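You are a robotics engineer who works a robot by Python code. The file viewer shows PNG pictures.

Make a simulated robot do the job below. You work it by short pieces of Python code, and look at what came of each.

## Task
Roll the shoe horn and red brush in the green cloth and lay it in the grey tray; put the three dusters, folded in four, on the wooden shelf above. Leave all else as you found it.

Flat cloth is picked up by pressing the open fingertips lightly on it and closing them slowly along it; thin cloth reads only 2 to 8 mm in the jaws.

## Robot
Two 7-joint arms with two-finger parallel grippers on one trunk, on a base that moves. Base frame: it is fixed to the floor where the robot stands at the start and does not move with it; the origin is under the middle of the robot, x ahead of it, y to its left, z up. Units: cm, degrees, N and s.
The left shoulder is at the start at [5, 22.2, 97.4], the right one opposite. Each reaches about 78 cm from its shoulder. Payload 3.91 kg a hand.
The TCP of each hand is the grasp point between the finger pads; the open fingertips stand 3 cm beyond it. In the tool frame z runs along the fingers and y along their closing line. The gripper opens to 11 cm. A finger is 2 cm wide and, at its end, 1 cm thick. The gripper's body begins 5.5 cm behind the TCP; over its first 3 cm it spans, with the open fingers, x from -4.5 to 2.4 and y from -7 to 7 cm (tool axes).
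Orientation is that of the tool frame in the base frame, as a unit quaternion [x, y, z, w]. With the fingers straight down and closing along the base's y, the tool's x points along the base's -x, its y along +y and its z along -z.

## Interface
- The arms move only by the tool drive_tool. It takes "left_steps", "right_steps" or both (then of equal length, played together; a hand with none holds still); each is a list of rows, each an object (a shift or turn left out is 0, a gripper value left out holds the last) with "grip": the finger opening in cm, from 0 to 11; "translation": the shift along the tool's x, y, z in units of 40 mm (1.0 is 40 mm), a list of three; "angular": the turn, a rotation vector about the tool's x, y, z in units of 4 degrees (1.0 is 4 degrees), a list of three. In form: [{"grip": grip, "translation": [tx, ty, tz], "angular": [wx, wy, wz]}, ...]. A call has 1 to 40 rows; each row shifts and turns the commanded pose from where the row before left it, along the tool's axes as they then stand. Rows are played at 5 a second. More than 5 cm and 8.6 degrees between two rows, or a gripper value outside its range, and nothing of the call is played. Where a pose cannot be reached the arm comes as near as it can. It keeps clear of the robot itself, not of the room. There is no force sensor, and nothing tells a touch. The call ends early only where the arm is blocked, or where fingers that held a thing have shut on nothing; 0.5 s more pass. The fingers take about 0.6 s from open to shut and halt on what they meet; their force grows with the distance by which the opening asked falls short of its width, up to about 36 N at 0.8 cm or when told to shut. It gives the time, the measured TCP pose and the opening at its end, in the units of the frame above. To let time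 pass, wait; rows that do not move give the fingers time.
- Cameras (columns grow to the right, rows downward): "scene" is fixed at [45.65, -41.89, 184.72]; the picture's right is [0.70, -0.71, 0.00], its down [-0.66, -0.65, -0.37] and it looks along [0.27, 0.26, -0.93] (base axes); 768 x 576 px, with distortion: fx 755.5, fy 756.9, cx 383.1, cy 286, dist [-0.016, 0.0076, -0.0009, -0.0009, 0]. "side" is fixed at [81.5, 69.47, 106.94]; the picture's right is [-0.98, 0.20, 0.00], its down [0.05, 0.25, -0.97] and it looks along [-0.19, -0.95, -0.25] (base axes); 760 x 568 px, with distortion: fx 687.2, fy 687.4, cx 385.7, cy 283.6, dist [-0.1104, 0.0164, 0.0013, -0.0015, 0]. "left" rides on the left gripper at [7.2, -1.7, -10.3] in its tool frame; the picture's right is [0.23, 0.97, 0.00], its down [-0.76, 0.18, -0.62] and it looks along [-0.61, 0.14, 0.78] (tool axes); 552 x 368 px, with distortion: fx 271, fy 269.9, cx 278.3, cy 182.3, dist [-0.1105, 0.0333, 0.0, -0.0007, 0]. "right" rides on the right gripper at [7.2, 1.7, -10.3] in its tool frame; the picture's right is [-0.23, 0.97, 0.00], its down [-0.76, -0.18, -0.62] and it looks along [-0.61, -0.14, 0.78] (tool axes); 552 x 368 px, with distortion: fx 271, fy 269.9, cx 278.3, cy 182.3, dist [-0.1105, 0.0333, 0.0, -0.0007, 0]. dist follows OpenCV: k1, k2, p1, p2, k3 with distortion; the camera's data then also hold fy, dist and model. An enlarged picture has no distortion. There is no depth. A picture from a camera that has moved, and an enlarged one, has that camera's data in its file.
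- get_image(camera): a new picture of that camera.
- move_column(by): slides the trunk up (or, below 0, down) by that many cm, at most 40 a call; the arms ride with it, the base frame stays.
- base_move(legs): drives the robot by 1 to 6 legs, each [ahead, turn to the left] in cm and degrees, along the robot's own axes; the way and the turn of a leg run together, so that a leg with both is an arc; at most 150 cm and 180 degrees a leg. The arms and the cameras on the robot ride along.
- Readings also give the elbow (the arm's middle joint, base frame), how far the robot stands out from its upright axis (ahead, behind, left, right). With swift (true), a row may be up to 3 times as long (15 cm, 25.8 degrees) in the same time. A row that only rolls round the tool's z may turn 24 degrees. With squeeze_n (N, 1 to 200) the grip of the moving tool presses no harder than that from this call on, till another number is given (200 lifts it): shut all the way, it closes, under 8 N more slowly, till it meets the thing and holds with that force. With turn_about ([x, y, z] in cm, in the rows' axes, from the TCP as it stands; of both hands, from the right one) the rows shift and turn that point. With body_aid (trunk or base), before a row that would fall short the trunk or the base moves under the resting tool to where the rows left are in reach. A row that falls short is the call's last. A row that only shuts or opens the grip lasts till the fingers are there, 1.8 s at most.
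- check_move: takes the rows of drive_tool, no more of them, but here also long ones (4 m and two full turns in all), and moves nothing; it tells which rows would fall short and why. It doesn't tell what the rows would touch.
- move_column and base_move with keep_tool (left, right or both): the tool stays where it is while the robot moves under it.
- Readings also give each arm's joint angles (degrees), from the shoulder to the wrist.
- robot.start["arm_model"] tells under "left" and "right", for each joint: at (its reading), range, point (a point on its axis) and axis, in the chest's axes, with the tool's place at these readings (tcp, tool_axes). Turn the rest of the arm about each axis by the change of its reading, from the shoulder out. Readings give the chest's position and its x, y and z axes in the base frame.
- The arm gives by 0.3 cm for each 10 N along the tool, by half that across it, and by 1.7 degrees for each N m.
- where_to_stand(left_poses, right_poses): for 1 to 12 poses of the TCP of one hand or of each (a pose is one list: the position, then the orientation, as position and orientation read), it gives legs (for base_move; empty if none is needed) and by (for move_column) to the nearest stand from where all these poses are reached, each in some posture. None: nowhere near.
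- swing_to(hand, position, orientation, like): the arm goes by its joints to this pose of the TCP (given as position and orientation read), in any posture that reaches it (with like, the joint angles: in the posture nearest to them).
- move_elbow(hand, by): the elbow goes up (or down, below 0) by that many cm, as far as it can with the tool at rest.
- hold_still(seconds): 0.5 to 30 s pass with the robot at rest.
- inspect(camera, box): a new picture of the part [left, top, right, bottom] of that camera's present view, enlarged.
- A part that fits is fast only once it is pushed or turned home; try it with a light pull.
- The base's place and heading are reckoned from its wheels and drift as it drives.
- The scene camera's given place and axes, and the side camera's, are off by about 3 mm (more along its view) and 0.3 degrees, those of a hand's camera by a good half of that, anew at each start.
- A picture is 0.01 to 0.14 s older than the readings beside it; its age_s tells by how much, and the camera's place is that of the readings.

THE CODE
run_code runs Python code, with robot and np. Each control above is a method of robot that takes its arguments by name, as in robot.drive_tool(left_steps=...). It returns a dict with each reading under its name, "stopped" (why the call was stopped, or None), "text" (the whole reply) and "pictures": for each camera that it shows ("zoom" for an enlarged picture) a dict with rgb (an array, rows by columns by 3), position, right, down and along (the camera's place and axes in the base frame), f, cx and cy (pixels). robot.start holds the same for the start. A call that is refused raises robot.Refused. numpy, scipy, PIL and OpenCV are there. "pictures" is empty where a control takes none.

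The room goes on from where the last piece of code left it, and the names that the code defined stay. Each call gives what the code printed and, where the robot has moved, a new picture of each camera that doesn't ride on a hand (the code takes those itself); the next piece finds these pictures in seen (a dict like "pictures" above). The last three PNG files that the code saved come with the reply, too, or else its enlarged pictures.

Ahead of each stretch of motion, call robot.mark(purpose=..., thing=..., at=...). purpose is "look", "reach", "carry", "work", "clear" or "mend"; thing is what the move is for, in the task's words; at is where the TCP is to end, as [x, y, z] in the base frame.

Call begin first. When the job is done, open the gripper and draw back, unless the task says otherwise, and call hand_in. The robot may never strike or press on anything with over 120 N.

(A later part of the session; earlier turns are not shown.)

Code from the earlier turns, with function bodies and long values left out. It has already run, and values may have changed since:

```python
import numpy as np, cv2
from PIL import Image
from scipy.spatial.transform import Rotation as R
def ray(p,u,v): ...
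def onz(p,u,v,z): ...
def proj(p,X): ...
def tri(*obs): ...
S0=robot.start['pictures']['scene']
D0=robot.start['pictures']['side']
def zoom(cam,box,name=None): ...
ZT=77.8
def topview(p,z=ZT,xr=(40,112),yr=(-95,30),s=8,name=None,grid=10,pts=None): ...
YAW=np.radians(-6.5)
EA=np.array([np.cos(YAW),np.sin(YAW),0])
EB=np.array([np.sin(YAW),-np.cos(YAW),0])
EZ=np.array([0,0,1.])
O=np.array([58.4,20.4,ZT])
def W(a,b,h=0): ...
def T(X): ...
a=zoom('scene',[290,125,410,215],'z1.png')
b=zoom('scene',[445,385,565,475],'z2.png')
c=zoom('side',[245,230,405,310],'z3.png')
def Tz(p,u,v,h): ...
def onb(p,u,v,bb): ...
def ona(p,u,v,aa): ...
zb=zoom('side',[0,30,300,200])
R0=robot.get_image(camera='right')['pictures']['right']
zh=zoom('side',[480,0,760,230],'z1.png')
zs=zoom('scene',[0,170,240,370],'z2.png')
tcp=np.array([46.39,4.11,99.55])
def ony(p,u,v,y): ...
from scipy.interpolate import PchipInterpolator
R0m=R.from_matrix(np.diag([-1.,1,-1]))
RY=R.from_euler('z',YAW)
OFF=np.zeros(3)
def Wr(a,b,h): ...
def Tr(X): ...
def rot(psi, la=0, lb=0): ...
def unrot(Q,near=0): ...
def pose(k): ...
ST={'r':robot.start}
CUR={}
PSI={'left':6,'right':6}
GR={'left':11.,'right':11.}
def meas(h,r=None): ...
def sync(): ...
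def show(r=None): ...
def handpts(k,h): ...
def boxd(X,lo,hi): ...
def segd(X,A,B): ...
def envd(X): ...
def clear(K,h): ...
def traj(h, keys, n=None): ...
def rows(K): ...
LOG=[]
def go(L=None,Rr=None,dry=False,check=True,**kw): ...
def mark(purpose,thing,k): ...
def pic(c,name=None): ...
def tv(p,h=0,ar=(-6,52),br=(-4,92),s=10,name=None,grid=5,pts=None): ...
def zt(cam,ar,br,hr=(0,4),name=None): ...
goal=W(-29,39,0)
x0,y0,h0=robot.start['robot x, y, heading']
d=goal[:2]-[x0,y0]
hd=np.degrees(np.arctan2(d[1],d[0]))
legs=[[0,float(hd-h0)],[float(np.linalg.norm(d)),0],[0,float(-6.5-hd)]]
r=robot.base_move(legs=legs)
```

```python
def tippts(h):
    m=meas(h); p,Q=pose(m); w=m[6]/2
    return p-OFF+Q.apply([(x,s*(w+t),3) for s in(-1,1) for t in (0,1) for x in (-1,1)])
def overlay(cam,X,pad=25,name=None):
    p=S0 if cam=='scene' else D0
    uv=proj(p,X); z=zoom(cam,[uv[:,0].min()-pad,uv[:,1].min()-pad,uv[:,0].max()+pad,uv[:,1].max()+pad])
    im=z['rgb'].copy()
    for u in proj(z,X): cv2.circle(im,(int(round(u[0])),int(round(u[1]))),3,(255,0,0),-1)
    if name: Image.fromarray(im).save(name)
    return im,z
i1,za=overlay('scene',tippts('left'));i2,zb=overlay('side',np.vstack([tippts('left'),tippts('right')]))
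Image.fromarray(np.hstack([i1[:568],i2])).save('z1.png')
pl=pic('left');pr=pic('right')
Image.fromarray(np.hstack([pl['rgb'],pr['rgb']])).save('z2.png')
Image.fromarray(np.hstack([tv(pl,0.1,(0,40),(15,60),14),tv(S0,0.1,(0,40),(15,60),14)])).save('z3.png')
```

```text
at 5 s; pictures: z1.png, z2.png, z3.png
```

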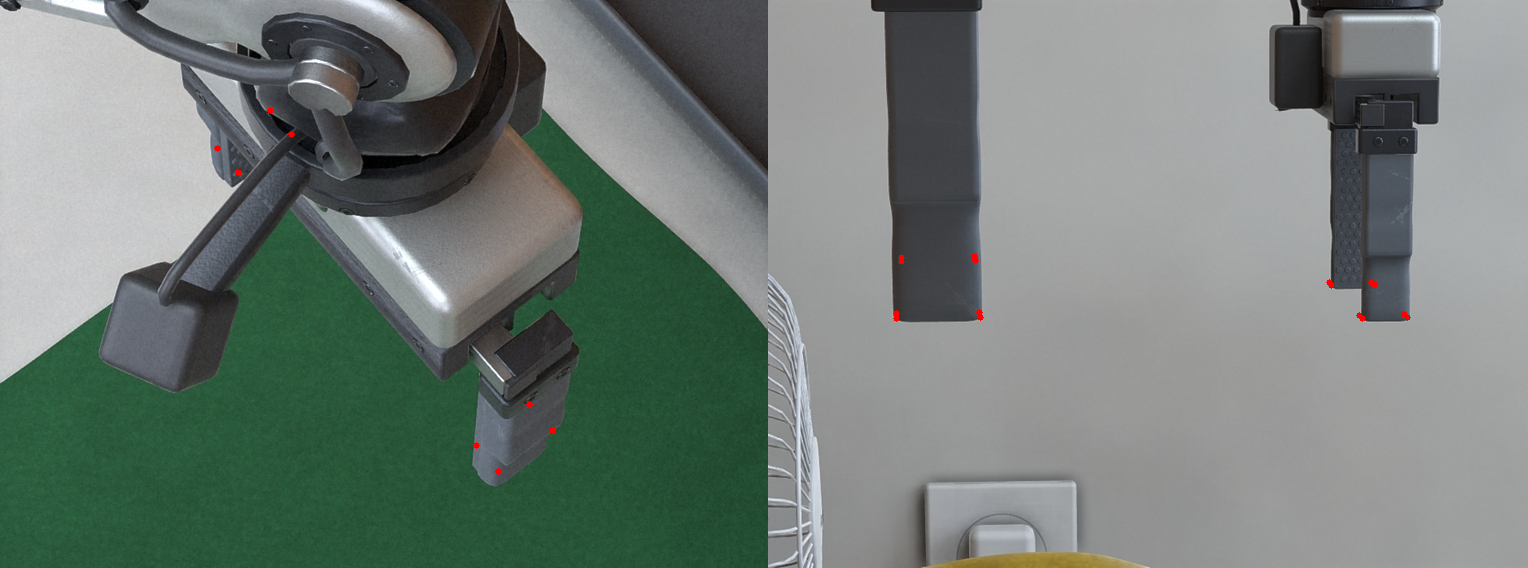

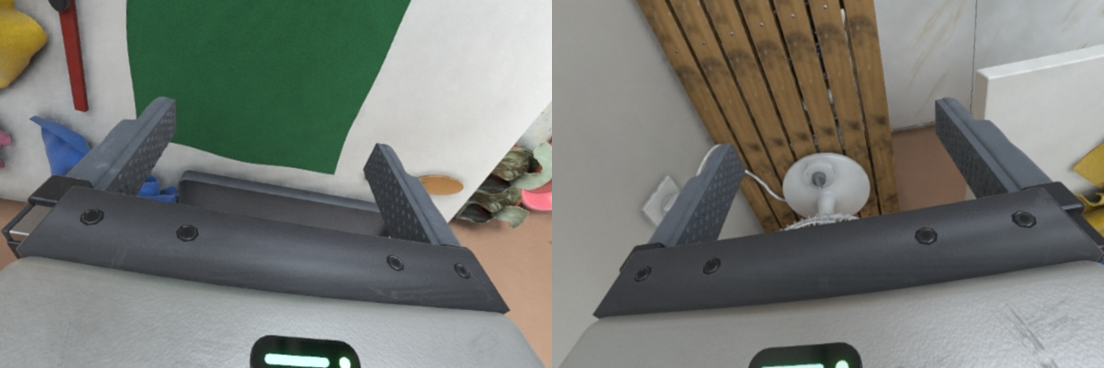

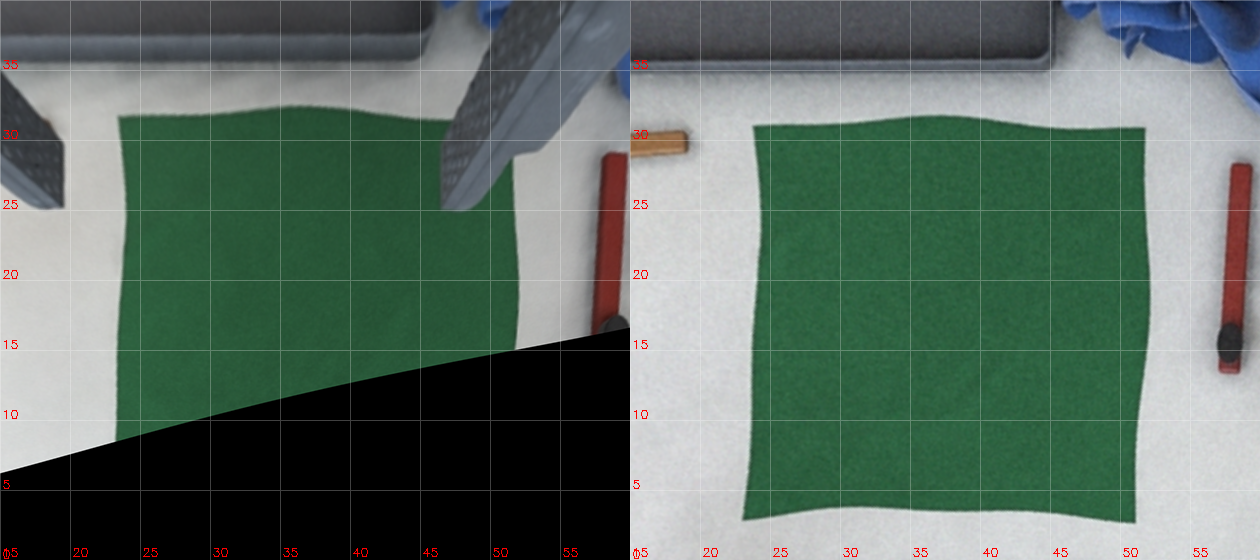

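```python
ZT=78.0; O[2]=ZT
COR={'scene':0.38*EA-0.3*EB,'side':np.array([0,0,0.17])}
def fix(p,cam):
    p=dict(p)
    if not p.get('fixed') and cam in COR: p['position']=np.array(p['position'])+COR[cam]
    p['fixed']=True; return p
S0=fix(S0,'scene');D0=fix(D0,'side')
def zoom(cam,box,name=None):
    r=robot.inspect(camera=cam,box=[int(b) for b in box]); p=fix(r['pictures']['zoom'],cam)
    if name: Image.fromarray(p['rgb']).save(name)
    return p
def pic(c,name=None):
    p=fix(robot.get_image(camera=c)['pictures'][c],c)
    if name: Image.fromarray(p['rgb']).save(name)
    return p
sync()
def path(h,wps,v=3.5,w=7.5,acc=3,n=None,start=None,g=2.0):
    # wps: (a,b,h,psi,la,lb,grip[,speed]); None keeps the value before
    V=[(CUR[h] if start is None else np.array(start,float)).copy()];s=[0]
    for k in wps:
        x=V[-1].copy()
        for i,q in enumerate(k[:7]):
            if q is not None: x[i]=q
        vv=k[7] if len(k)>7 else v
        p0,Q0=pose(V[-1]);p1,Q1=pose(x)
        ang=np.linalg.norm(x[3:6]-V[-1][3:6])
        s.append(s[-1]+max(np.linalg.norm(x[:3]-V[-1][:3])/vv,np.linalg.norm(p1-p0)/max(v,vv),ang/w,abs(x[6]-V[-1][6])/g,0.3));V.append(x)
    f=PchipInterpolator(s,np.array(V)); N=n or int(np.ceil(s[-1]+acc))
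    while True:
        t=np.linspace(0,N,N*20+1); A=min(acc,N/2)
        vel=np.minimum(1,np.minimum(t,N-t)/A); u=np.concatenate([[0],np.cumsum((vel[1:]+vel[:-1])/2)]); u=u/u[-1]*s[-1]
        K=f(u[::20]); mx=rows(K)[1]
        if mx[0]<4.9 and mx[1]<8.5: return K
        N+=1
def pad(K,n,pre=0):
    return np.vstack([np.repeat(K[:1],pre,0),K,np.repeat(K[-1:],max(0,n+1-len(K)-pre),0)])
def cat(*Ks): return np.vstack([Ks[0]]+[K[1:] for K in Ks[1:]])
def both(L,Rr,**kw):
    sl=kw.pop('sl',None);sr=kw.pop('sr',None)
    A=path('left',L,start=sl,**kw);B=path('right',Rr,start=sr,**kw); n=max(len(A),len(B))-1; kw['n']=n
    A=path('left',L,start=sl,**kw);B=path('right',Rr,start=sr,**kw); n=max(len(A),len(B))-1
    return pad(A,n),pad(B,n)
N_=None
A,B=both([(21,19,13,45,0,0,8),(29.5,12.4,4,94,0,0,4.5)],[(12,72,11,110,0,0,7),(20,58.8,8,168,0,0,4),(20.5,58.1,4,176.4,0,0,4)])
go(A,B,dry=True);
```

```text
left rows 27 max step [1.8 3.9] {'table': (4.0, 27), 'shelf': (3.0, 12), 'tray': (2.8, 27)}
right rows 27 max step [2.3 7.4] {'table': (4.0, 27), 'shelf': (2.2, 24)}
hands gap 32.0 26
every row is in reach
at 5 s; pictures: scene, side
```

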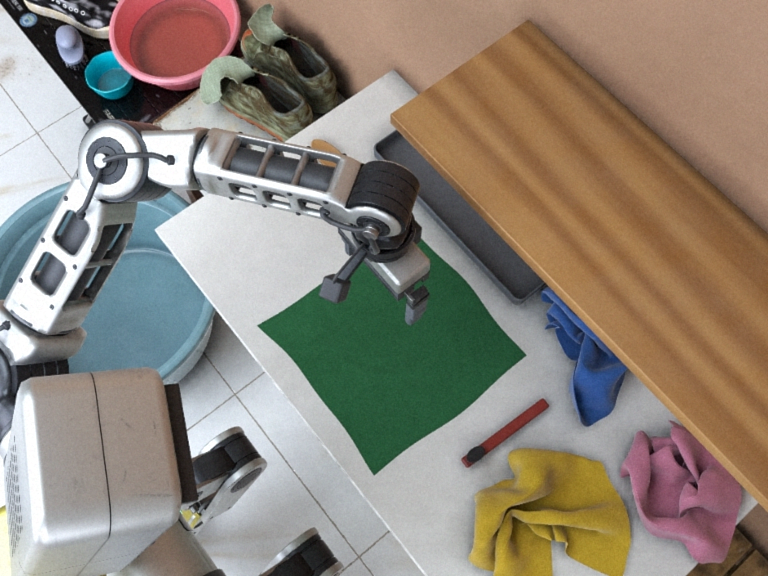

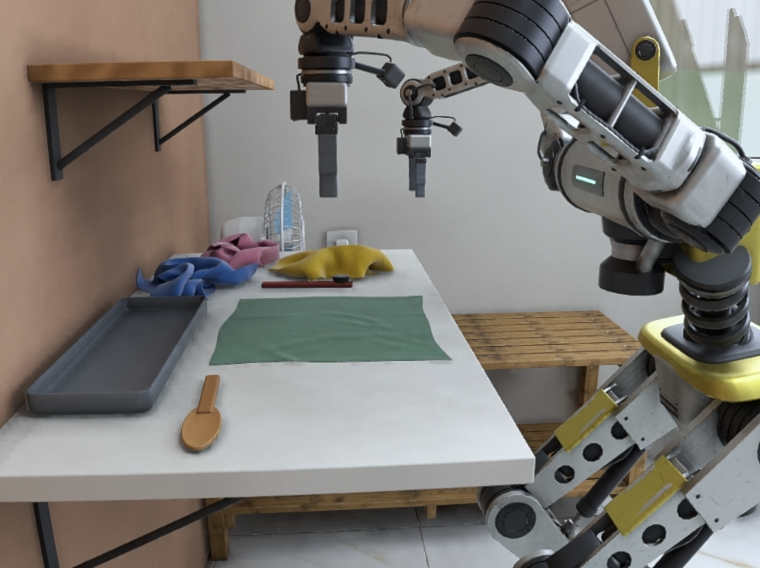

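```python
A,B=both([(20.5,18,13,45,0,0,8),(29.5,12.4,4,94,0,0,4.5)],[(11,72,11,110,0,0,7),(19,58.8,8,168,0,0,4),(20.5,58.1,4,176.4,0,0,4)])
mark('reach','shoe horn (left hand) and red brush (right hand)',[29.5,12.4,0.25,94])
go(A,B); show()
pl=pic('left');pr=pic('right')
Image.fromarray(np.hstack([pl['rgb'],pr['rgb']])).save('z1.png')
Image.fromarray(np.hstack([tv(pl,1,(20,40),(0,25),24,grid=2),tv(pr,1,(10,30),(48,68),24,grid=2)])).save('z2.png')
Image.fromarray(np.hstack([tv(S0,1,(20,40),(0,25),24,grid=2),tv(S0,1,(10,30),(48,68),24,grid=2)])).save('z3.png')
```

```text
left tip [29.46 12.49  4.05 93.91  0.22 -0.26  4.51] j [110.3, 28.0, -121.0, 53.4, -62.9, 84.7, -66.8] elb [ 1.82  4.52 27.8 ]
right tip [ 20.45  58.07   3.97 176.63  -0.12  -0.23   4.14] j [-60.5, 146.7, 58.1, 87.3, -64.6, 77.9, 47.5] elb [-1.16 76.42 31.2 ]
clock 10.9 stopped None chest [-29.05  39.19  19.43]
at 11 s; pictures: scene, side, z1.png, z2.png, z3.png
```

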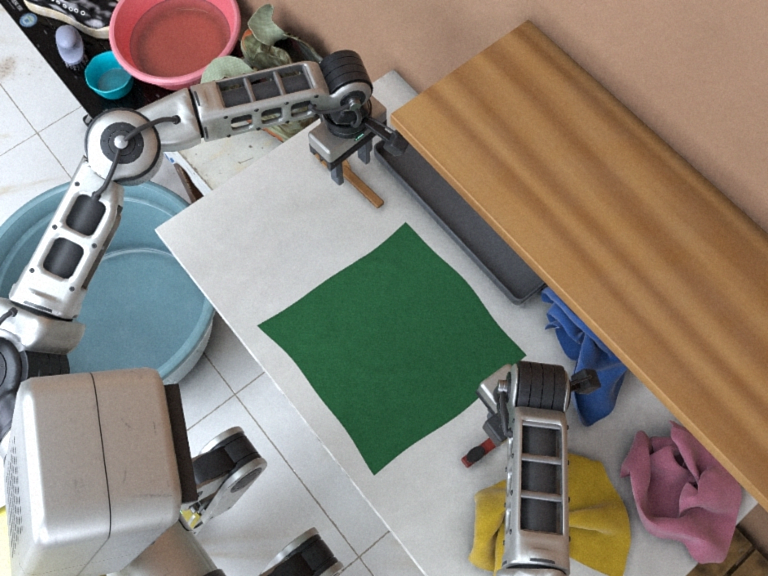

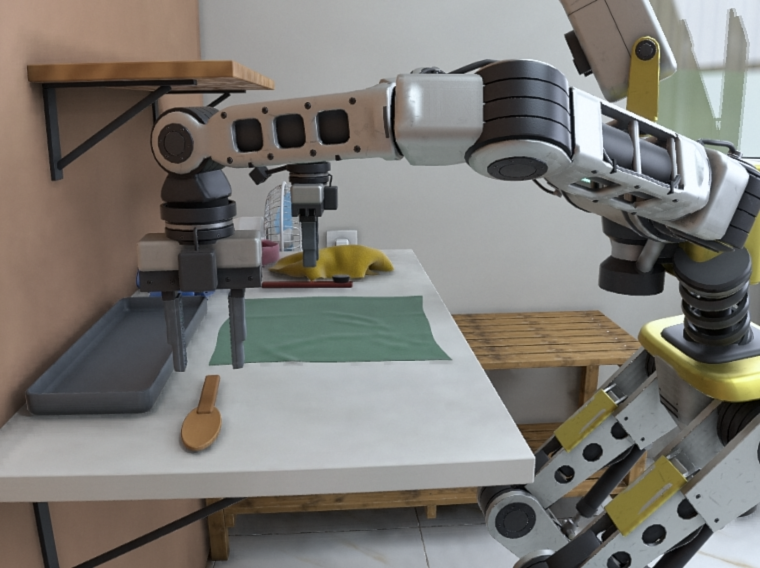

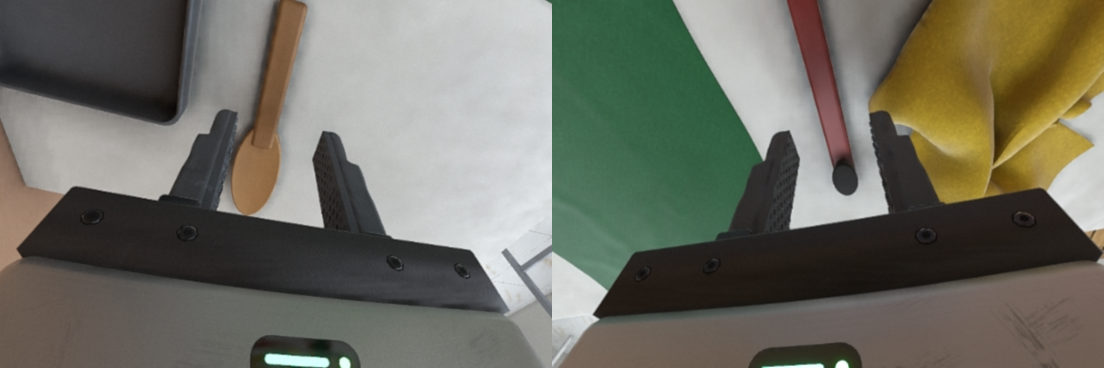

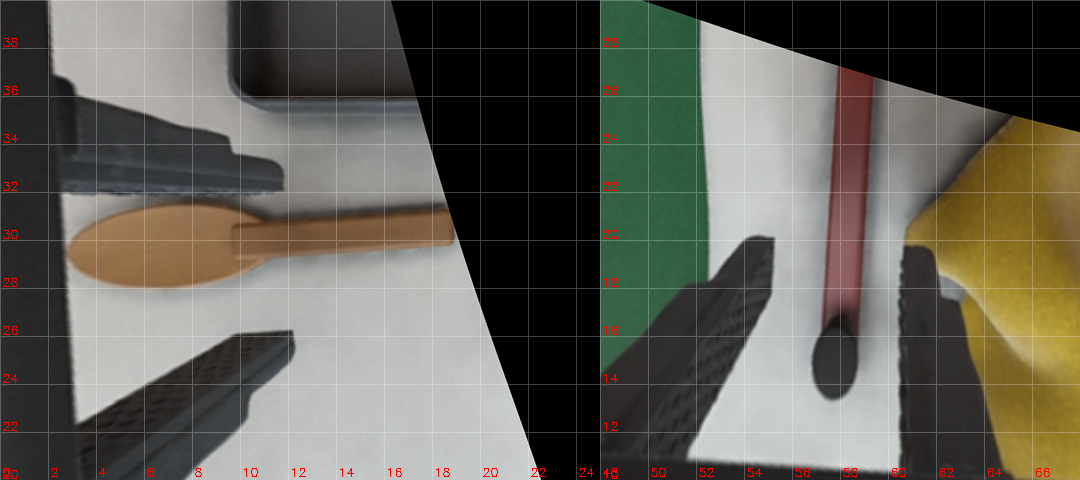

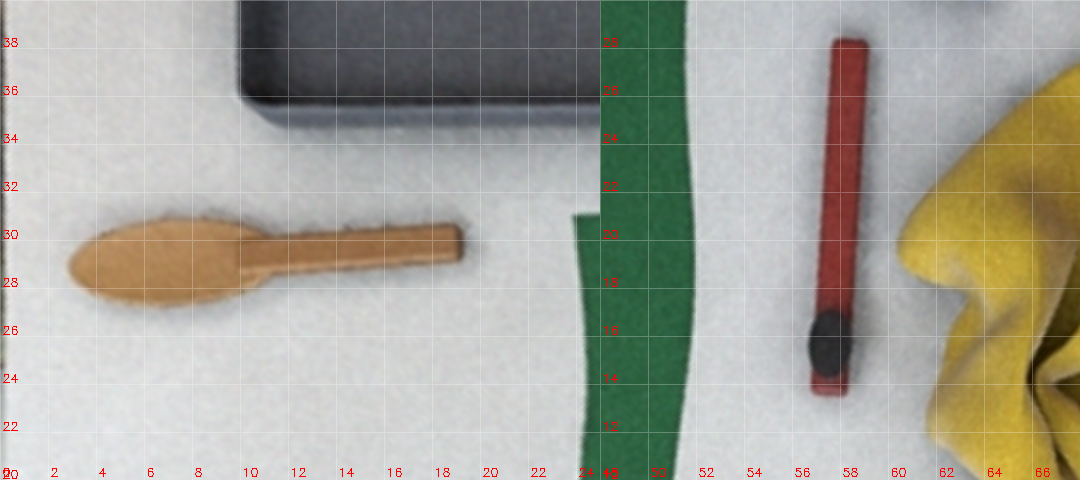

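```python
def shut(h,K,g=0,n=1):
    K2=np.repeat(K[-1:],n+1,0); K2[1:,6]=g; return cat(K,K2)
A,B=both([(30.15,12.4,2,94,0,0,4.0,1.5),(30.15,12.4,0.3,94,0,0,4.0,1.2)],[(20.4,58.2,2,176.4,0,0,3.2,1.5),(20.4,58.2,0.3,176.4,0,0,3.2,1.2)],acc=2)
go(shut('left',A),shut('right',B)); show()
if 1.0<meas('left')[6]<2.0 and 1.0<meas('right')[6]<2.0:
    A=path('left',[(29.6,13.5,2.5,94,0,0,0,1.5),(23.5,26,3.6,92),(22.3,38.6,2.6,90),(22.3,39.35,0.45,90,0,0,0,1.0)])
    go(A,None,dry=True)
    mark('carry','shoe horn onto the green cloth',A[-1])
    go(A); show()
    pl=pic('left','z1.png'); tv(pl,1,(10,36),(20,55),24,'z2.png',grid=2)
```

```text
left tip [30.08 12.46  0.34 93.75  0.15 -0.18  1.47] j [105.9, 27.3, -121.0, 51.9, -64.0, 81.2, -67.4] elb [ 2.47  4.85 25.91]
right tip [ 20.4   58.16   0.3  176.74   0.35   0.1    1.47] j [-63.6, 146.7, 55.7, 88.2, -66.2, 73.2, 47.9] elb [-0.55 76.45 29.9 ]
clock 12.7 stopped None chest [-29.06  39.19  19.43]
left rows 15 max step [4.2 0.7] {'table': (0.3, 0), 'shelf': (1.9, 7), 'strut': (4.7, 7), 'tray': (3.8, 1)}
every row is in reach
left tip [22.23 39.34  0.46 89.85 -0.09 -0.24  1.47] j [109.7, 2.8, -117.5, 65.7, -60.3, 75.7, -35.7] elb [ 4.39 17.31 28.5 ]
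right tip [ 20.41  58.16   0.3  176.74   0.35   0.1    1.47] j [-63.5, 146.7, 55.8, 88.2, -66.1, 73.3, 47.9] elb [-0.55 76.45 29.9 ]
clock 16.2 stopped None chest [-29.05  39.19  19.33]
at 16 s; pictures: scene, side, z1.png, z2.png
```

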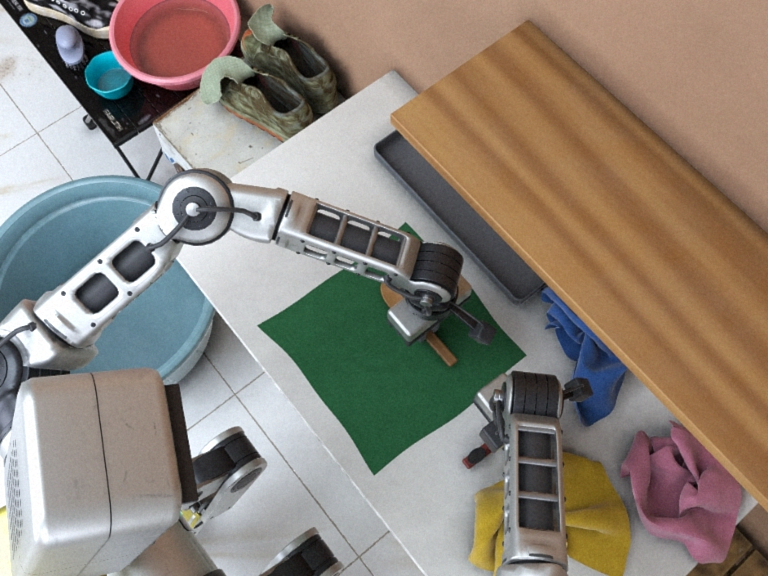

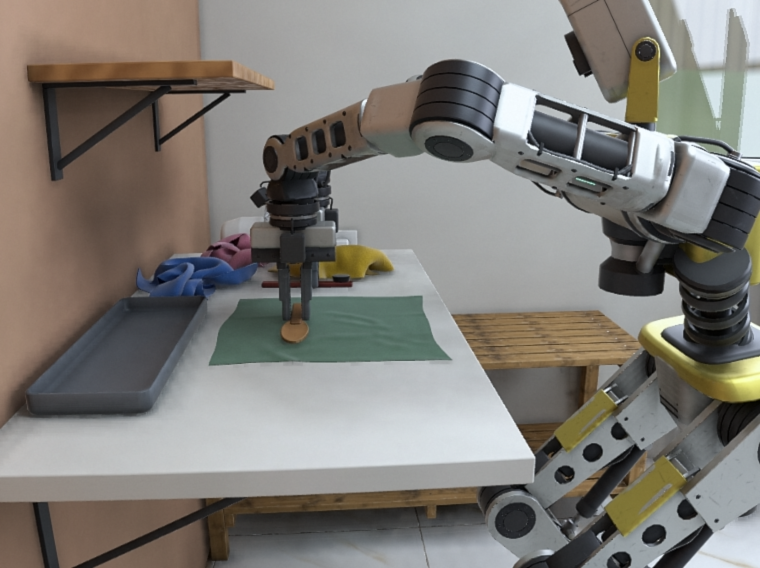

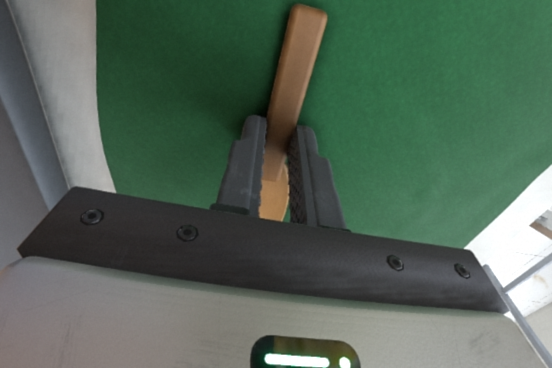

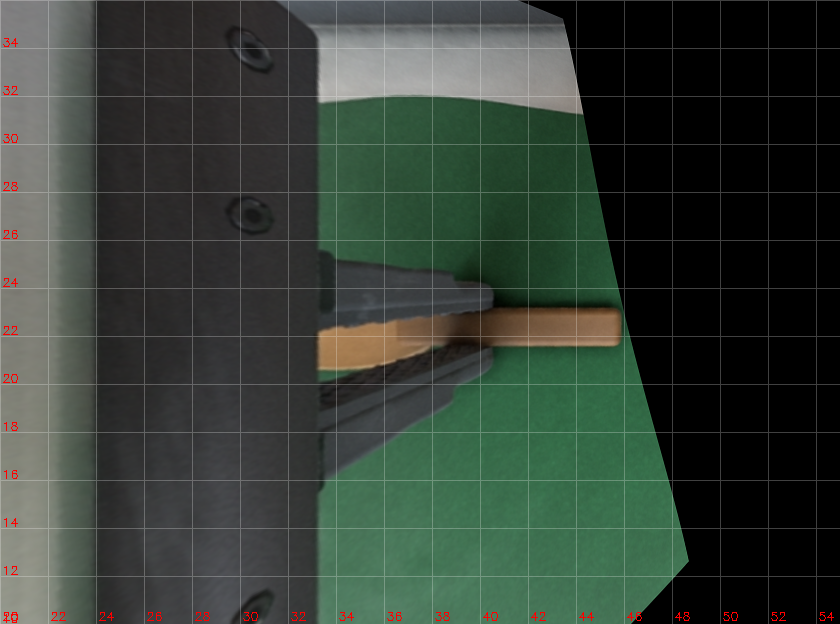

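```python
A=path('left',[(22.3,39.35,0.6,90,0,0,3.6),(22.4,39,2.6,90,0,0,3.6,1.5),(25,29,3.2),(29,17,3,90,0,0,3.6)],acc=2)
B=path('right',[(20.4,57.5,3,176.4,0,0,0,1.5),(21,50.5,4.3,205),(22.35,39.6,3.6,266),(22.35,38.8,2.6,270,0,0,0,1.0),(22.35,38.8,1.5,270,0,0,0,0.7)])
n=len(B)+1
A=pad(A,n);B=pad(B,n,2)
go(A,B,dry=True)
mark('carry','red brush onto the green cloth',B[-1])
go(A,B);show()
pr=pic('right','z1.png'); zt('side',(15,30),(29,46),(0,4),'z2.png');
```

```text
left rows 25 max step [4.3 0. ] {'table': (0.5, 2), 'shelf': (1.6, 8), 'strut': (3.2, 8), 'tray': (3.3, 25)}
right rows 25 max step [1.9 8.2] {'table': (0.3, 2), 'shelf': (2.5, 17)}
hands gap 4.3 3
right hand would fall short: row 8, 9, 10, 11, 12, 13, 14, 15, 16, 17, 18, 19, 20, 21, 23 (row 8: joint 1, 2 at its end (1 is at the shoulder); short by 1.8 cm and 7.0 degrees; no clear posture reaches the last pose from here; it does with the base 10.0 cm ahead and 0.0 to the left; with body_aid the robot looks for a place from which the rows are in reach)
left tip [25.57 26.69  3.16 89.85 -0.09 -0.24  3.59] j [112.3, 18.9, -119.0, 68.1, -61.9, 79.2, -48.9] elb [ 2.95  9.12 29.5 ]
right tip [ 20.35  56.26   3.56 180.08   0.24   0.22   1.47] j [-66.5, 146.7, 66.6, 86.9, -69.5, 81.7, 47.8] elb [-0.06 76.3  29.1 ]
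clock 18.5 stopped None chest [-29.05  39.2   19.5 ]
at 18 s; pictures: scene, side, z1.png, z2.png
```

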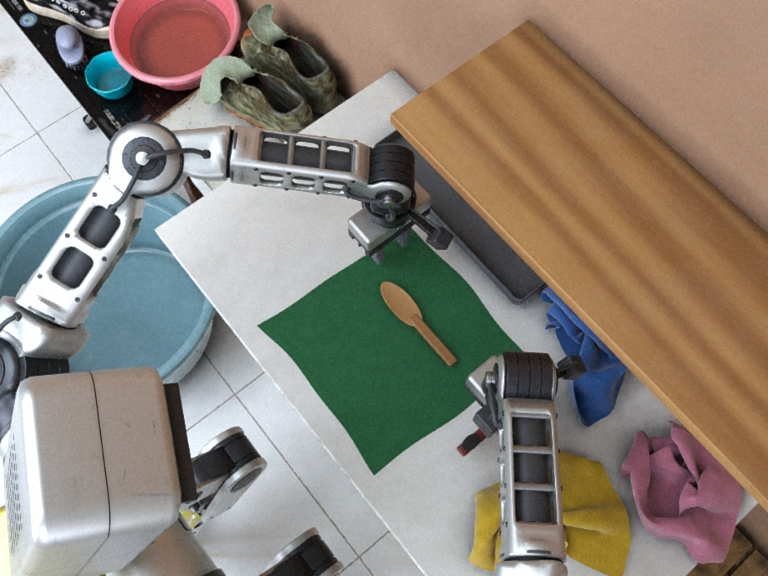

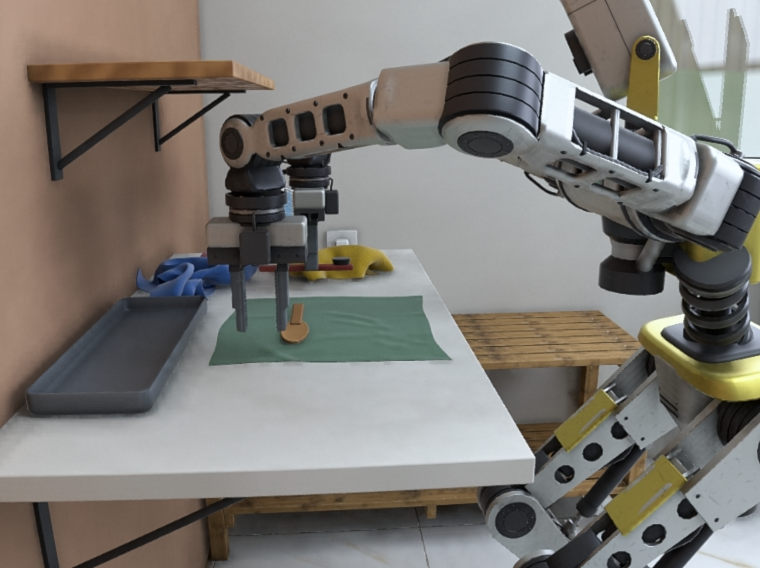

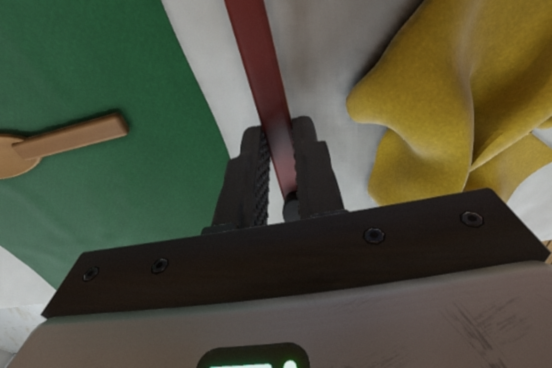

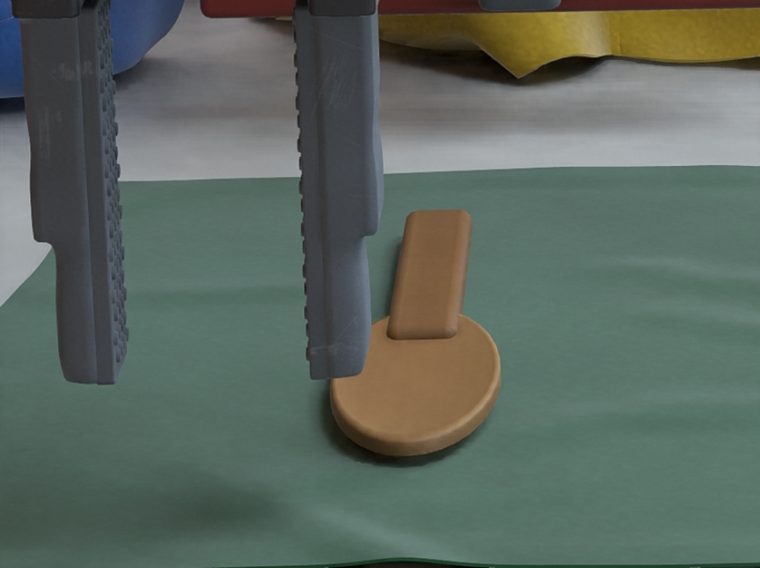

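```python
print(ST['r']['text'])
sync()
AM=robot.start['arm_model']
def fk(h,q,r=None,full=False):
    r=r or ST['r']; m=AM[h]; M=np.eye(3); t=np.zeros(3); pts=[];axs=[]
    for i in range(7):
        p=np.array(m['point'][i]);ax=np.array(m['axis'][i]);ax=ax/np.linalg.norm(ax)
        pts.append(M@p+t);axs.append(M@ax)
        Ri=R.from_rotvec(ax*np.radians(q[i]-m['at'][i])).as_matrix()
        t=t+M@(p-Ri@p); M=M@Ri
    C=np.array(r['chest axes']).T; c=np.array(r['chest position'])
    P=C@(M@np.array(m['tcp'])+t)+c; Q=R.from_matrix(C@M@np.array(m['tool_axes']).T)
    if full: return P,Q,np.array(pts)@C.T+c,np.array(axs)@C.T
    return P,Q
def kof(P,Q,near=180,g=0): return np.array([*Tr(P+3*Q.apply([0,0,1.])),*unrot(Q,near),g])
def ik(h,k,q0,it=60,r=None,qref=None):
    p,Q=pose(k); q=np.array(q0,float); lo,hi=np.array(AM[h]['range']).T
    for _ in range(it):
        P,Qc,pts,axs=fk(h,q,r,True)
        e=np.concatenate([p-P,20*(Q*Qc.inv()).as_rotvec()])
        if np.linalg.norm(e)<0.02 and qref is None: break
        J=np.vstack([np.cross(axs,P-pts).T,20*axs.T])
        Ji=J.T@np.linalg.inv(J@J.T+0.5*np.eye(6)); dq=Ji@e
        if qref is not None: dq+=0.2*(np.eye(7)-np.linalg.pinv(J)@J)@np.radians(np.array(qref)-q)
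        dq=np.degrees(dq); dq*=min(1,10/max(abs(dq).max(),1e-9)); q=np.clip(q+dq,lo,hi)
    return q,np.linalg.norm(e)
for h in('left','right'):
    q=ST['r'][h+'_joint angles'];P,Q,pts,_=fk(h,q,full=True);print(kof(P,Q),meas(h),Tr(pts[3]))
q0=np.array(ST['r']['right_joint angles'])
for k in [(20.35,56.26,3.56,180,0,0,0),(22.35,38.8,5,270,0,0,0),(12,48,8,250,0,0,0),(8,65,12,230,0,0,0)]:
    q1,e=ik('right',k,[113,33,-113,87,-69,81,47]); print(k,q1,e)
    for s in np.linspace(0,1,9):
        P,Q,pts,_=fk('right',q0+(q1-q0)*s,full=True);print('   ',kof(P,Q)[:6],'elb',Tr(pts[3]),'wr',Tr(pts[5]))
```

```text
clock: 18.5
left_position: [80.78, -9.0, 84.16]
left_orientation: [-0.665, 0.747, -0.002, -0.001]
left_gripper_width: 3.59
left_joint angles: [112.3, 18.9, -119.0, 68.1, -61.9, 79.2, -48.9]
left_elbow: [60.3, 11.0, 107.5]
right_position: [72.26, -37.81, 84.56]
right_orientation: [0.998, -0.056, -0.002, -0.002]
right_gripper_width: 1.47
right_joint angles: [-66.5, 146.7, 66.6, 86.9, -69.5, 81.7, 47.8]
right_elbow: [49.7, -55.4, 107.1]
right hand out of reach, approached as far as the arm can: row 8 (row 8: joint 1, 2 at its end (1 is at the shoulder); short by 1.8 cm and 7.0 degrees)
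left joints allow a turn about the tool's z of: [120.0, -230.0]
right joints allow a turn about the tool's z of: [120.0, -220.0]
trunk travel left (down, up): [-21.6, 26.6]
robot x, y, heading: [24.99, -15.16, -7.0]
stands out: [60.0, 29.0, 38.0, 44.0]
chest position: [25.1, -15.26, 97.5]
chest axes: [[0.9933, -0.1158, 0.0], [0.1158, 0.9933, 0.0002], [0.0, -0.0002, 1.0]]
[25.58 26.67  3.16 89.85 -0.09 -0.31  0.  ] [25.57 26.69  3.16 89.85 -0.09 -0.24  3.59] [ 2.97  9.08 29.51]
[ 20.37  56.26   3.59 180.09   0.24   0.18   0.  ] [ 20.35  56.26   3.56 180.08   0.24   0.22   1.47] [-0.09 76.3  29.08]
(20.35, 56.26, 3.56, 180, 0, 0, 0) [ 113.67   33.3  -113.61   87.24  -69.7    81.45   48.17] 0.006233475245393032
    [ 20.37  56.26   3.59 180.09   0.24   0.18] elb [-0.09 76.3  29.08] wr [20.47 56.33 25.59]
    [ 20.61  74.41  10.   158.78  -6.14  -7.17] elb [-8.44 82.47 33.71] wr [18.26 71.68 31.7 ]
    [ 14.89  87.32  11.29 139.78  -8.13  -4.84] elb [-17.03  87.3   32.57] wr [11.78 85.48 32.99]
    [  9.98  91.71   6.11 128.37  -9.59   5.7 ] elb [-22.31  90.31  26.78] wr [ 6.32 93.89 27.69]
    [ 10.13  87.35  -0.86 127.43  -9.75  19.77] elb [-22.18  91.2   19.5 ] wr [ 6.47 94.75 19.53]
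    [ 13.86  77.05  -4.42 136.96  -5.46  30.9 ] elb [-16.96  89.96  14.47] wr [11.86 88.33 14.36]
    [ 17.2   65.55  -3.61 153.43   2.22  32.  ] elb [-9.22 86.78 14.43] wr [18.01 77.21 15.03]
    [ 18.73  57.63  -0.7  169.94   5.8   20.36] elb [-2.57 82.08 19.89] wr [20.9  65.28 19.82]
    [ 20.35  56.26   3.56 180.    -0.01   0.01] elb [-0.12 76.31 29.15] wr [20.35 56.27 25.56]
(22.35, 38.8, 5, 270, 0, 0, 0) [ 105.55    4.08 -101.33   62.18  -71.57   88.51  -33.84] 0.001699857342562595
    [ 20.37  56.26   3.59 180.09   0.24   0.18] elb [-0.09 76.3  29.08] wr [20.47 56.33 25.59]
    [ 20.85  76.79  10.1  164.11  -6.55  -4.58] elb [-9.18 83.75 32.5 ] wr [18.34 75.05 31.89]
    [ 14.36  90.64   9.59 152.26  -9.32   0.89] elb [-17.94  88.93  29.28] wr [10.79 90.99 31.3 ]
    [  9.89  93.65   1.63 149.99 -11.47  14.8 ] elb [-22.12  91.15  21.22] wr [ 5.56 99.24 22.46]
    [ 12.02  85.83  -6.82 160.4  -10.45  31.96] elb [-19.68  90.1   12.51] wr [ 8.23 97.42 11.5 ]
    [ 17.65  71.12  -9.36 183.78  -1.81  44.18] elb [-11.82  85.92   7.69] wr [17.02 86.46  6.4 ]
    [ 21.28  55.42  -5.95 215.56  10.58  41.88] elb [-2.4  79.19  9.34] wr [24.97 70.02 10.08]
    [ 21.72  43.91  -0.67 246.56  13.34  24.23] elb [ 4.1  70.79 16.89] wr [26.65 52.86 18.81]
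    [ 22.35  38.8    5.   270.    -0.     0.  ] elb [ 4.73 61.68 27.12] wr [22.36 38.81 27.  ]
(12, 48, 8, 250, 0, 0, 0) [ 115.86   29.3  -101.87  102.1   -67.82   86.78   -0.34] 0.00014675764323842034
    [ 20.37  56.26   3.59 180.09   0.24   0.18] elb [-0.09 76.3  29.08] wr [20.47 56.33 25.59]
    [ 20.04  73.3   10.32 166.67  -6.15  -6.29] elb [-8.64 82.63 33.69] wr [17.68 70.9  32.06]
    [ 14.52  84.65  11.83 155.94  -8.57  -2.84] elb [-17.33  87.51  32.3 ] wr [11.24 83.57 33.56]
    [ 10.36  87.48   7.61 153.27 -10.57   8.79] elb [-22.4   90.45  26.2 ] wr [ 6.33 90.83 28.98]
    [ 10.85  81.87   2.58 161.55 -10.7   23.72] elb [-21.76  91.17  18.8 ] wr [ 6.88 90.68 22.35]
    [ 13.7   70.71   1.31 180.71  -5.39  35.08] elb [-15.95  89.61  14.06] wr [11.76 83.34 19.22]
    [ 14.73  58.59   3.65 206.75   3.5   35.18] elb [-7.87 86.   14.72] wr [15.99 71.27 21.58]
    [ 13.14  50.07   6.28 232.06   7.07  21.79] elb [-1.42 80.74 21.04] wr [15.79 58.23 26.55]
    [ 12.  48.   8. 250.  -0.   0.] elb [ 0.25 74.36 30.87] wr [12.01 48.01 30.  ]
(8, 65, 12, 230, 0, 0, 0) [ 127.97   60.16 -106.58  113.62  -66.47   98.05    2.24] 8.75663283138795e-05
    [ 20.37  56.26   3.59 180.09   0.24   0.18] elb [-0.09 76.3  29.08] wr [20.47 56.33 25.59]
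    [ 19.66  71.69  11.34 169.91  -5.73  -9.84] elb [-8.09 81.18 35.1 ] wr [17.47 67.95 32.91]
    [ 13.83  82.99  15.2  160.07  -6.92 -10.4 ] elb [-16.97  85.36  35.82] wr [11.19 79.04 36.68]
    [  7.96  87.9   13.51 156.06  -7.57  -2.53] elb [-23.56  88.55  31.92] wr [ 5.06 86.94 35.29]
    [  5.8   86.26   9.29 161.01  -8.19   9.33] elb [-25.76  90.54  25.83] wr [ 2.67 89.82 30.78]
    [  6.92  80.     6.63 174.95  -6.41  19.54] elb [-23.35  91.23  20.74] wr [ 4.51 87.35 27.22]
    [  8.51  72.32   6.95 194.87  -1.91  22.46] elb [-18.11  90.66  19.27] wr [ 7.79 80.73 27.27]
    [  8.77  66.57   9.1  215.15   1.36  15.25] elb [-12.97  88.96  22.4 ] wr [ 9.29 72.36 30.32]
    [  8.  65.  12. 230.  -0.   0.] elb [-10.84  86.34  29.18] wr [ 8.   65.01 34.  ]
at 18 s; pictures: none, as the robot has not moved
```

```python
def ok(**args):
    t=robot.check_move(**args)['text']
    if 'every row is in reach' not in t: print('CHECK:',t); return False
    return True
def run(L=None,Rr=None,**kw):
    Ks=go(L,Rr,dry=True,check=False)
    if not ok(**{h+'_steps':rows(K)[0] for h,K in Ks.items()}): raise RuntimeError('not in reach')
    r=go(L,Rr,**kw)
    if 'out of reach' in r['text'] or 'blocked' in r['text'] or r['stopped']:
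        print(r['text']); sync(); raise RuntimeError('fell short')
    return r
for ks in [(13,61,9,190,0,0,0)]:
  qs,e=ik('right',ks,q0); print('start',qs,e)
  for k in [(4,72,14,230,0,0,0),(4,68,14,230,0,0,0),(3,76,14,230,0,0,0),(8,66,16,240,0,0,0)]:
   for like in ([127,60,-106,113,-66,98,2],[150,60,-130,113,-50,98,2]):
    q1,e=ik('right',k,like); KK=[]
    for s in np.linspace(0,1,21):
        P,Q=fk('right',qs+(q1-qs)*s);KK.append(kof(P,Q))
    KK=np.array(KK); dev=segd(KK[:,:3],KK[0,:3],KK[-1,:3]).max()
    print(k,q1,round(e,2),'dev',round(dev,1),'min h',KK[:,2].min().round(1),'max a',KK[:,0].max().round(1),'max b',KK[:,1].max().round(1),'lean',np.hypot(KK[:,4],KK[:,5]).max().round(),clear(KK,'right')['shelf'])
```

```text
start [-55.98 131.52  68.3  104.98 -67.68  89.09  41.9 ] 0.005181915291116639
(4, 72, 14, 230, 0, 0, 0) [ 133.49   74.2  -104.93  116.41  -67.04  108.82   -5.65] 0.0 dev 10.5 min h 9.0 max a 13.0 max b 82.3 lean 15.0 (7.4, 2)
(4, 72, 14, 230, 0, 0, 0) [ 155.43   70.65 -130.76  116.4   -63.41  101.84   -8.98] 0.0 dev 10.4 min h 9.0 max a 13.0 max b 82.3 lean 20.0 (7.4, 2)
(4, 68, 14, 230, 0, 0, 0) [ 132.84   68.68 -104.41  118.84  -63.94  104.97    1.5 ] 0.01 dev 12.7 min h 9.0 max a 13.0 max b 80.7 lean 18.0 (7.6, 2)
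(4, 68, 14, 230, 0, 0, 0) [ 153.5    64.47 -129.17  118.83  -59.52   96.65   -3.04] 0.0 dev 12.5 min h 9.0 max a 13.0 max b 80.4 lean 24.0 (7.6, 2)
(3, 76, 14, 230, 0, 0, 0) [ 134.88   80.3  -104.91  114.82  -70.06  113.25  -12.49] 0.0 dev 8.3 min h 9.0 max a 13.0 max b 84.2 lean 11.0 (7.2, 2)
(3, 76, 14, 230, 0, 0, 0) [ 158.8    77.81 -131.86  114.82  -67.58  108.33  -14.53] 0.0 dev 8.5 min h 9.0 max a 13.0 max b 84.4 lean 16.0 (7.2, 2)
(8, 66, 16, 240, 0, 0, 0) [ 130.37   59.51 -102.96  108.84  -63.55  104.31   -9.79] 0.01 dev 15.7 min h 9.0 max a 13.0 max b 81.1 lean 23.0 (7.3, 2)
(8, 66, 16, 240, 0, 0, 0) [ 147.84   55.23 -125.45  108.82  -57.17   95.07  -15.12] 0.0 dev 15.1 min h 9.0 max a 13.0 max b 80.5 lean 29.0 (7.4, 2)
at 18 s; pictures: none, as the robot has not moved
```

```python
GR['left']=3.6;GR['right']=0;sync()
A,B=both([(29,17,3,90,0,0,3.6)],[(17.5,57.5,7.5,184,0,0,0),(13,61,9.5,190,0,0,0)],acc=2)
mark('mend','red brush: change the right shoulder posture so that it reaches the cloth',[4,70,14,230])
run(A,B)
k=(4,70,14,230,0,0,0); q1,e=ik('right',k,[133,72,-105,117,-65,107,-2]); p,Q=pose(k)
r=robot.swing_to(hand='right',position=[float(x) for x in p],orientation=[float(x) for x in Q.as_quat()],like=[float(x) for x in q1])
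ST['r']=r;PSI['right']=230;sync();print(r['text']);show()
pr=pic('right','z1.png')
```

```text
left rows 6 max step [2.6 0.1] {'table': (3.0, 4), 'shelf': (1.6, 2), 'strut': (3.3, 1), 'tray': (3.3, 6)}
right rows 6 max step [2.7 2.6] {'table': (3.6, 0), 'shelf': (3.8, 2)}
hands gap 15.2 0
Traceback (most recent call last):
  File "code15", line 7, in <module>
    r=robot.swing_to(hand='right',position=[float(x) for x in p],orientation=[float(x) for x in Q.as_quat()],like=[float(x) for x in q1])
Refused: it found no way there; nothing moved
at 20 s; pictures: scene, side
```

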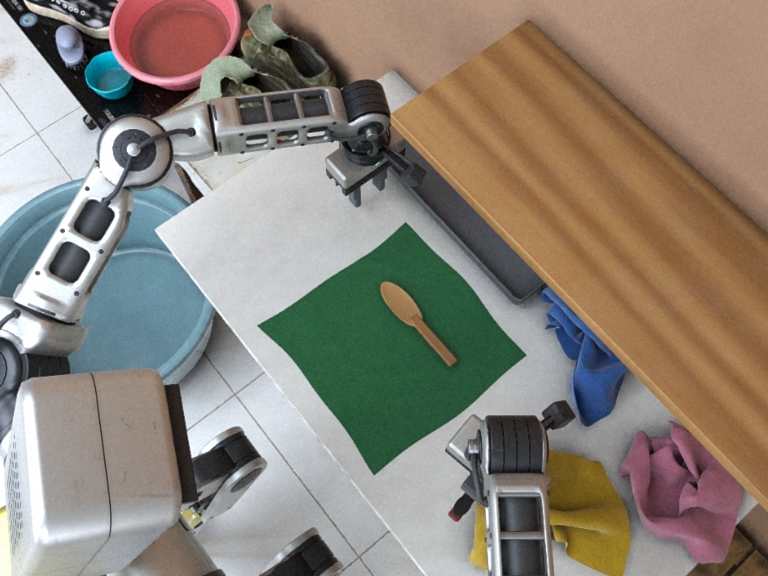

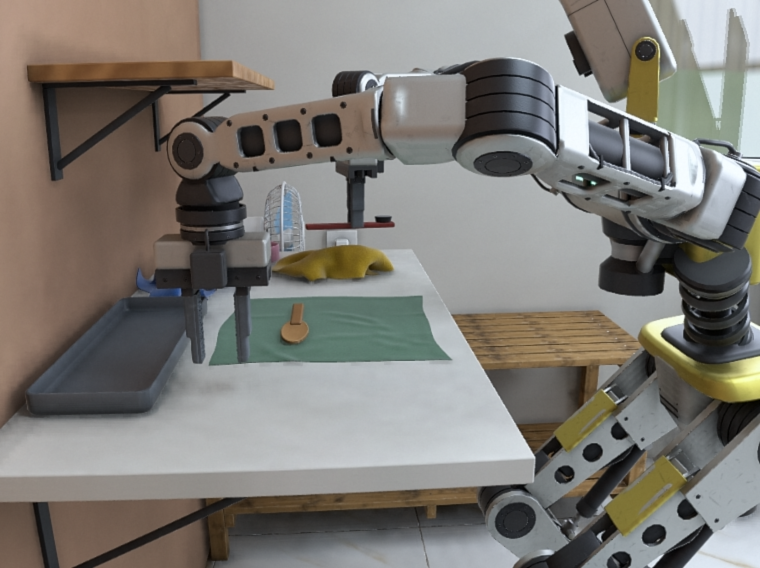

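```python
show()
qs=np.array(ST['r']['right_joint angles'])
cands=[]
for k in [(8,66,12,230,0,0,0),(6,72,12,230,0,0,0),(5,78,12,230,0,0,0),(4,82,11,220,0,0,0),(10,60,13,240,0,0,0),(8,70,16,230,-15,0,0),(6,78,14,220,-15,0,0),(10,62,18,240,-15,0,0)]:
   for like in ([115,60,-95,113,-66,98,2],[135,60,-115,113,-60,98,2],[160,60,-135,113,-50,98,2]):
    q1,e=ik('right',k,like); KK=[]
    for s in np.linspace(0,1,21):
        P,Q=fk('right',qs+(q1-qs)*s);KK.append(kof(P,Q))
    KK=np.array(KK); dev=segd(KK[:,:3],KK[0,:3],KK[-1,:3]).max()
    print(k,q1,round(e,2),'dev',round(dev,1),'min h',KK[:,2].min().round(1),'max a',KK[:,0].max().round(1),'max b',KK[:,1].max().round(1),'lean',np.hypot(KK[:,4],KK[:,5]).max().round(),clear(KK,'right')['shelf'])
    if e<0.1 and KK[:,2].min()>8 and dev<18: cands.append((k,q1))
for k,q1 in cands:
    p,Q=pose(k)
    try:
        r=robot.swing_to(hand='right',position=[float(x) for x in p],orientation=[float(x) for x in Q.as_quat()],like=[float(x) for x in q1])
    except robot.Refused as e:
        print('refused',k,q1,e); continue
    ST['r']=r;PSI['right']=230;sync();print(k,q1);print(r['text']);show();break
```

```text
left tip [29.01 16.91  3.05 89.85  0.33  0.14  3.59] j [110.3, 24.4, -121.6, 56.7, -61.8, 82.5, -64.8] elb [ 2.42  6.27 28.  ]
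right tip [ 13.08  60.98   9.51 189.94  -0.58  -0.03   1.47] j [-52.1, 132.5, 64.4, 104.8, -65.7, 87.3, 41.0] elb [-6.74 82.19 31.8 ]
clock 20.2 stopped None chest [-29.04  39.18  19.37]
(8, 66, 12, 230, 0, 0, 0) [118.7   62.51 -95.07 113.23 -69.52 103.37   2.4 ] 0.0 dev 15.3 min h 8.0 max a 13.1 max b 81.1 lean 20.0 (7.3, 2)
(8, 66, 12, 230, 0, 0, 0) [ 134.9    60.43 -114.87  113.23  -64.88   95.78   -0.83] 0.0 dev 14.9 min h 7.6 max a 13.1 max b 80.8 lean 24.0 (7.3, 2)
(8, 66, 12, 230, 0, 0, 0) [ 150.39   54.58 -135.01  113.25  -58.42   86.57   -5.8 ] 0.01 dev 14.1 min h 7.1 max a 13.1 max b 79.9 lean 30.0 (7.5, 2)
(6, 72, 12, 230, 0, 0, 0) [120.03  73.25 -94.75 114.38 -71.68 108.06  -6.44] 0.0 dev 11.0 min h 8.9 max a 13.1 max b 82.7 lean 14.0 (7.2, 2)
(6, 72, 12, 230, 0, 0, 0) [ 138.33   71.71 -116.07  114.38  -68.62  102.55   -8.5 ] 0.0 dev 11.0 min h 8.1 max a 13.1 max b 82.8 lean 18.0 (7.2, 2)
(6, 72, 12, 230, 0, 0, 0) [ 156.41   66.79 -138.47  114.38  -64.06   94.98  -11.86] 0.0 dev 10.3 min h 7.3 max a 13.1 max b 82.2 lean 23.0 (7.3, 2)
(5, 78, 12, 230, 0, 0, 0) [120.7   81.   -94.44 110.81 -75.63 112.29 -17.68] 0.0 dev 8.0 min h 9.5 max a 13.1 max b 85.4 lean 10.0 (6.9, 2)
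(5, 78, 12, 230, 0, 0, 0) [ 140.68   80.07 -116.61  110.8   -73.68  108.92  -18.67] 0.0 dev 8.3 min h 8.6 max a 13.1 max b 85.8 lean 13.0 (6.9, 2)
(5, 78, 12, 230, 0, 0, 0) [ 161.56   76.65 -140.96  110.8   -70.52  103.65  -20.44] 0.0 dev 8.0 min h 7.5 max a 13.1 max b 85.6 lean 17.0 (6.9, 2)
(4, 82, 11, 220, 0, 0, 0) [120.82  86.37 -95.2  108.67 -79.41 113.48 -15.74] 0.01 dev 6.8 min h 9.4 max a 13.1 max b 87.7 lean 12.0 (6.7, 2)
(4, 82, 11, 220, 0, 0, 0) [ 142.31   85.94 -117.75  108.66  -78.47  111.97  -16.07] 0.01 dev 7.5 min h 8.4 max a 13.1 max b 88.3 lean 13.0 (6.6, 2)
(4, 82, 11, 220, 0, 0, 0) [ 166.35   84.13 -143.76  108.66  -76.77  109.23  -16.72] 0.0 dev 7.6 min h 7.2 max a 13.1 max b 88.5 lean 13.0 (6.7, 2)
(10, 60, 13, 240, 0, 0, 0) [117.56  50.63 -93.67 108.33 -67.66 101.11  -0.81] 0.0 dev 20.3 min h 7.8 max a 13.1 max b 80.3 lean 26.0 (7.3, 2)
(10, 60, 13, 240, 0, 0, 0) [ 131.88   48.5  -111.78  108.34  -61.35   92.26   -5.04] 0.01 dev 19.7 min h 7.7 max a 13.1 max b 79.7 lean 31.0 (7.3, 2)
(10, 60, 13, 240, 0, 0, 0) [ 145.07   43.06 -129.35  108.33  -53.48   82.99  -10.97] 0.01 dev 18.7 min h 7.6 max a 13.1 max b 78.8 lean 38.0 (7.5, 2)
(8, 70, 16, 230, -15, 0, 0) [124.72  73.19 -90.71 119.36 -75.87 102.88  -2.4 ] 0.0 dev 12.6 min h 9.5 max a 13.1 max b 82.0 lean 17.0 (7.0, 2)
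(8, 70, 16, 230, -15, 0, 0) [ 143.39   72.05 -112.06  119.36  -72.92   97.26   -3.99] 0.0 dev 12.8 min h 9.5 max a 13.1 max b 82.2 lean 20.0 (7.0, 2)
(8, 70, 16, 230, -15, 0, 0) [ 162.49   67.66 -134.9   119.36  -68.61   89.62   -6.66] 0.0 dev 12.4 min h 9.5 max a 13.1 max b 81.8 lean 25.0 (7.0, 2)
(6, 78, 14, 220, -15, 0, 0) [124.28  87.24 -91.3  118.22 -80.44 105.29  -7.89] 0.0 dev 8.3 min h 9.5 max a 13.1 max b 85.5 lean 15.0 (6.7, 2)
(6, 78, 14, 220, -15, 0, 0) [ 146.07   86.99 -113.77  118.21  -79.84  104.16   -8.09] 0.0 dev 9.3 min h 9.5 max a 13.1 max b 86.3 lean 15.0 (6.7, 2)
(6, 78, 14, 220, -15, 0, 0) [ 170.     85.88 -138.84  118.21  -78.85  102.31   -8.45] 0.02 dev 10.0 min h 9.5 max a 13.1 max b 87.0 lean 17.0 (6.7, 2)
(10, 62, 18, 240, -15, 0, 0) [124.52  57.22 -89.45 115.43 -72.96 100.6   -0.28] 0.01 dev 19.1 min h 9.5 max a 13.1 max b 80.2 lean 23.0 (7.0, 2)
(10, 62, 18, 240, -15, 0, 0) [ 140.27   55.84 -108.45  115.41  -67.85   92.08   -3.34] 0.0 dev 18.6 min h 9.5 max a 13.1 max b 80.0 lean 28.0 (7.0, 2)
(10, 62, 18, 240, -15, 0, 0) [ 155.81   50.82 -127.98  115.41  -61.1    82.3    -8.01] 0.0 dev 17.9 min h 9.5 max a 13.1 max b 79.1 lean 34.0 (7.1, 2)
refused (8, 66, 12, 230, 0, 0, 0) [118.7   62.51 -95.07 113.23 -69.52 103.37   2.4 ] it found no way there; nothing moved
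refused (6, 72, 12, 230, 0, 0, 0) [120.03  73.25 -94.75 114.38 -71.68 108.06  -6.44] it found no way there; nothing moved
refused (6, 72, 12, 230, 0, 0, 0) [ 138.33   71.71 -116.07  114.38  -68.62  102.55   -8.5 ] it found no way there; nothing moved
(5, 78, 12, 230, 0, 0, 0) [120.7   81.   -94.44 110.81 -75.63 112.29 -17.68]
clock: 26.1
left_position: [85.35, 0.25, 84.07]
left_orientation: [-0.665, 0.747, 0.003, -0.001]
left_gripper_width: 3.59
left_joint angles: [110.7, 24.1, -122.9, 56.7, -60.8, 81.9, -65.0]
left_elbow: [60.1, 13.7, 106.3]
right_position: [54.59, -57.64, 92.98]
right_orientation: [0.929, 0.371, 0.0, 0.001]
right_gripper_width: 1.47
right_joint angles: [113.7, 81.0, -87.0, 110.9, -76.4, 113.1, -17.3]
right_elbow: [30.1, -67.5, 100.2]
trunk travel left (down, up): [-21.6, 26.6]
robot x, y, heading: [24.99, -15.16, -6.9]
stands out: [64.0, 29.0, 40.0, 57.0]
chest position: [25.1, -15.24, 97.47]
chest axes: [[0.9933, -0.1157, 0.0], [0.1157, 0.9933, 0.0], [0.0, 0.0, 1.0]]
left tip [29.04 16.96  3.07 89.85  0.33  0.14  3.59] j [110.7, 24.1, -122.9, 56.7, -60.8, 81.9, -65.0] elb [ 2.45  6.46 28.3 ]
right tip [  5.05  77.97  11.98 230.04  -0.05  -0.1    1.47] j [113.7, 81.0, -87.0, 110.9, -76.4, 113.1, -17.3] elb [-18.17  90.54  22.2 ]
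clock 26.1 stopped None chest [-29.05  39.18  19.47]
at 26 s; pictures: scene, side
```

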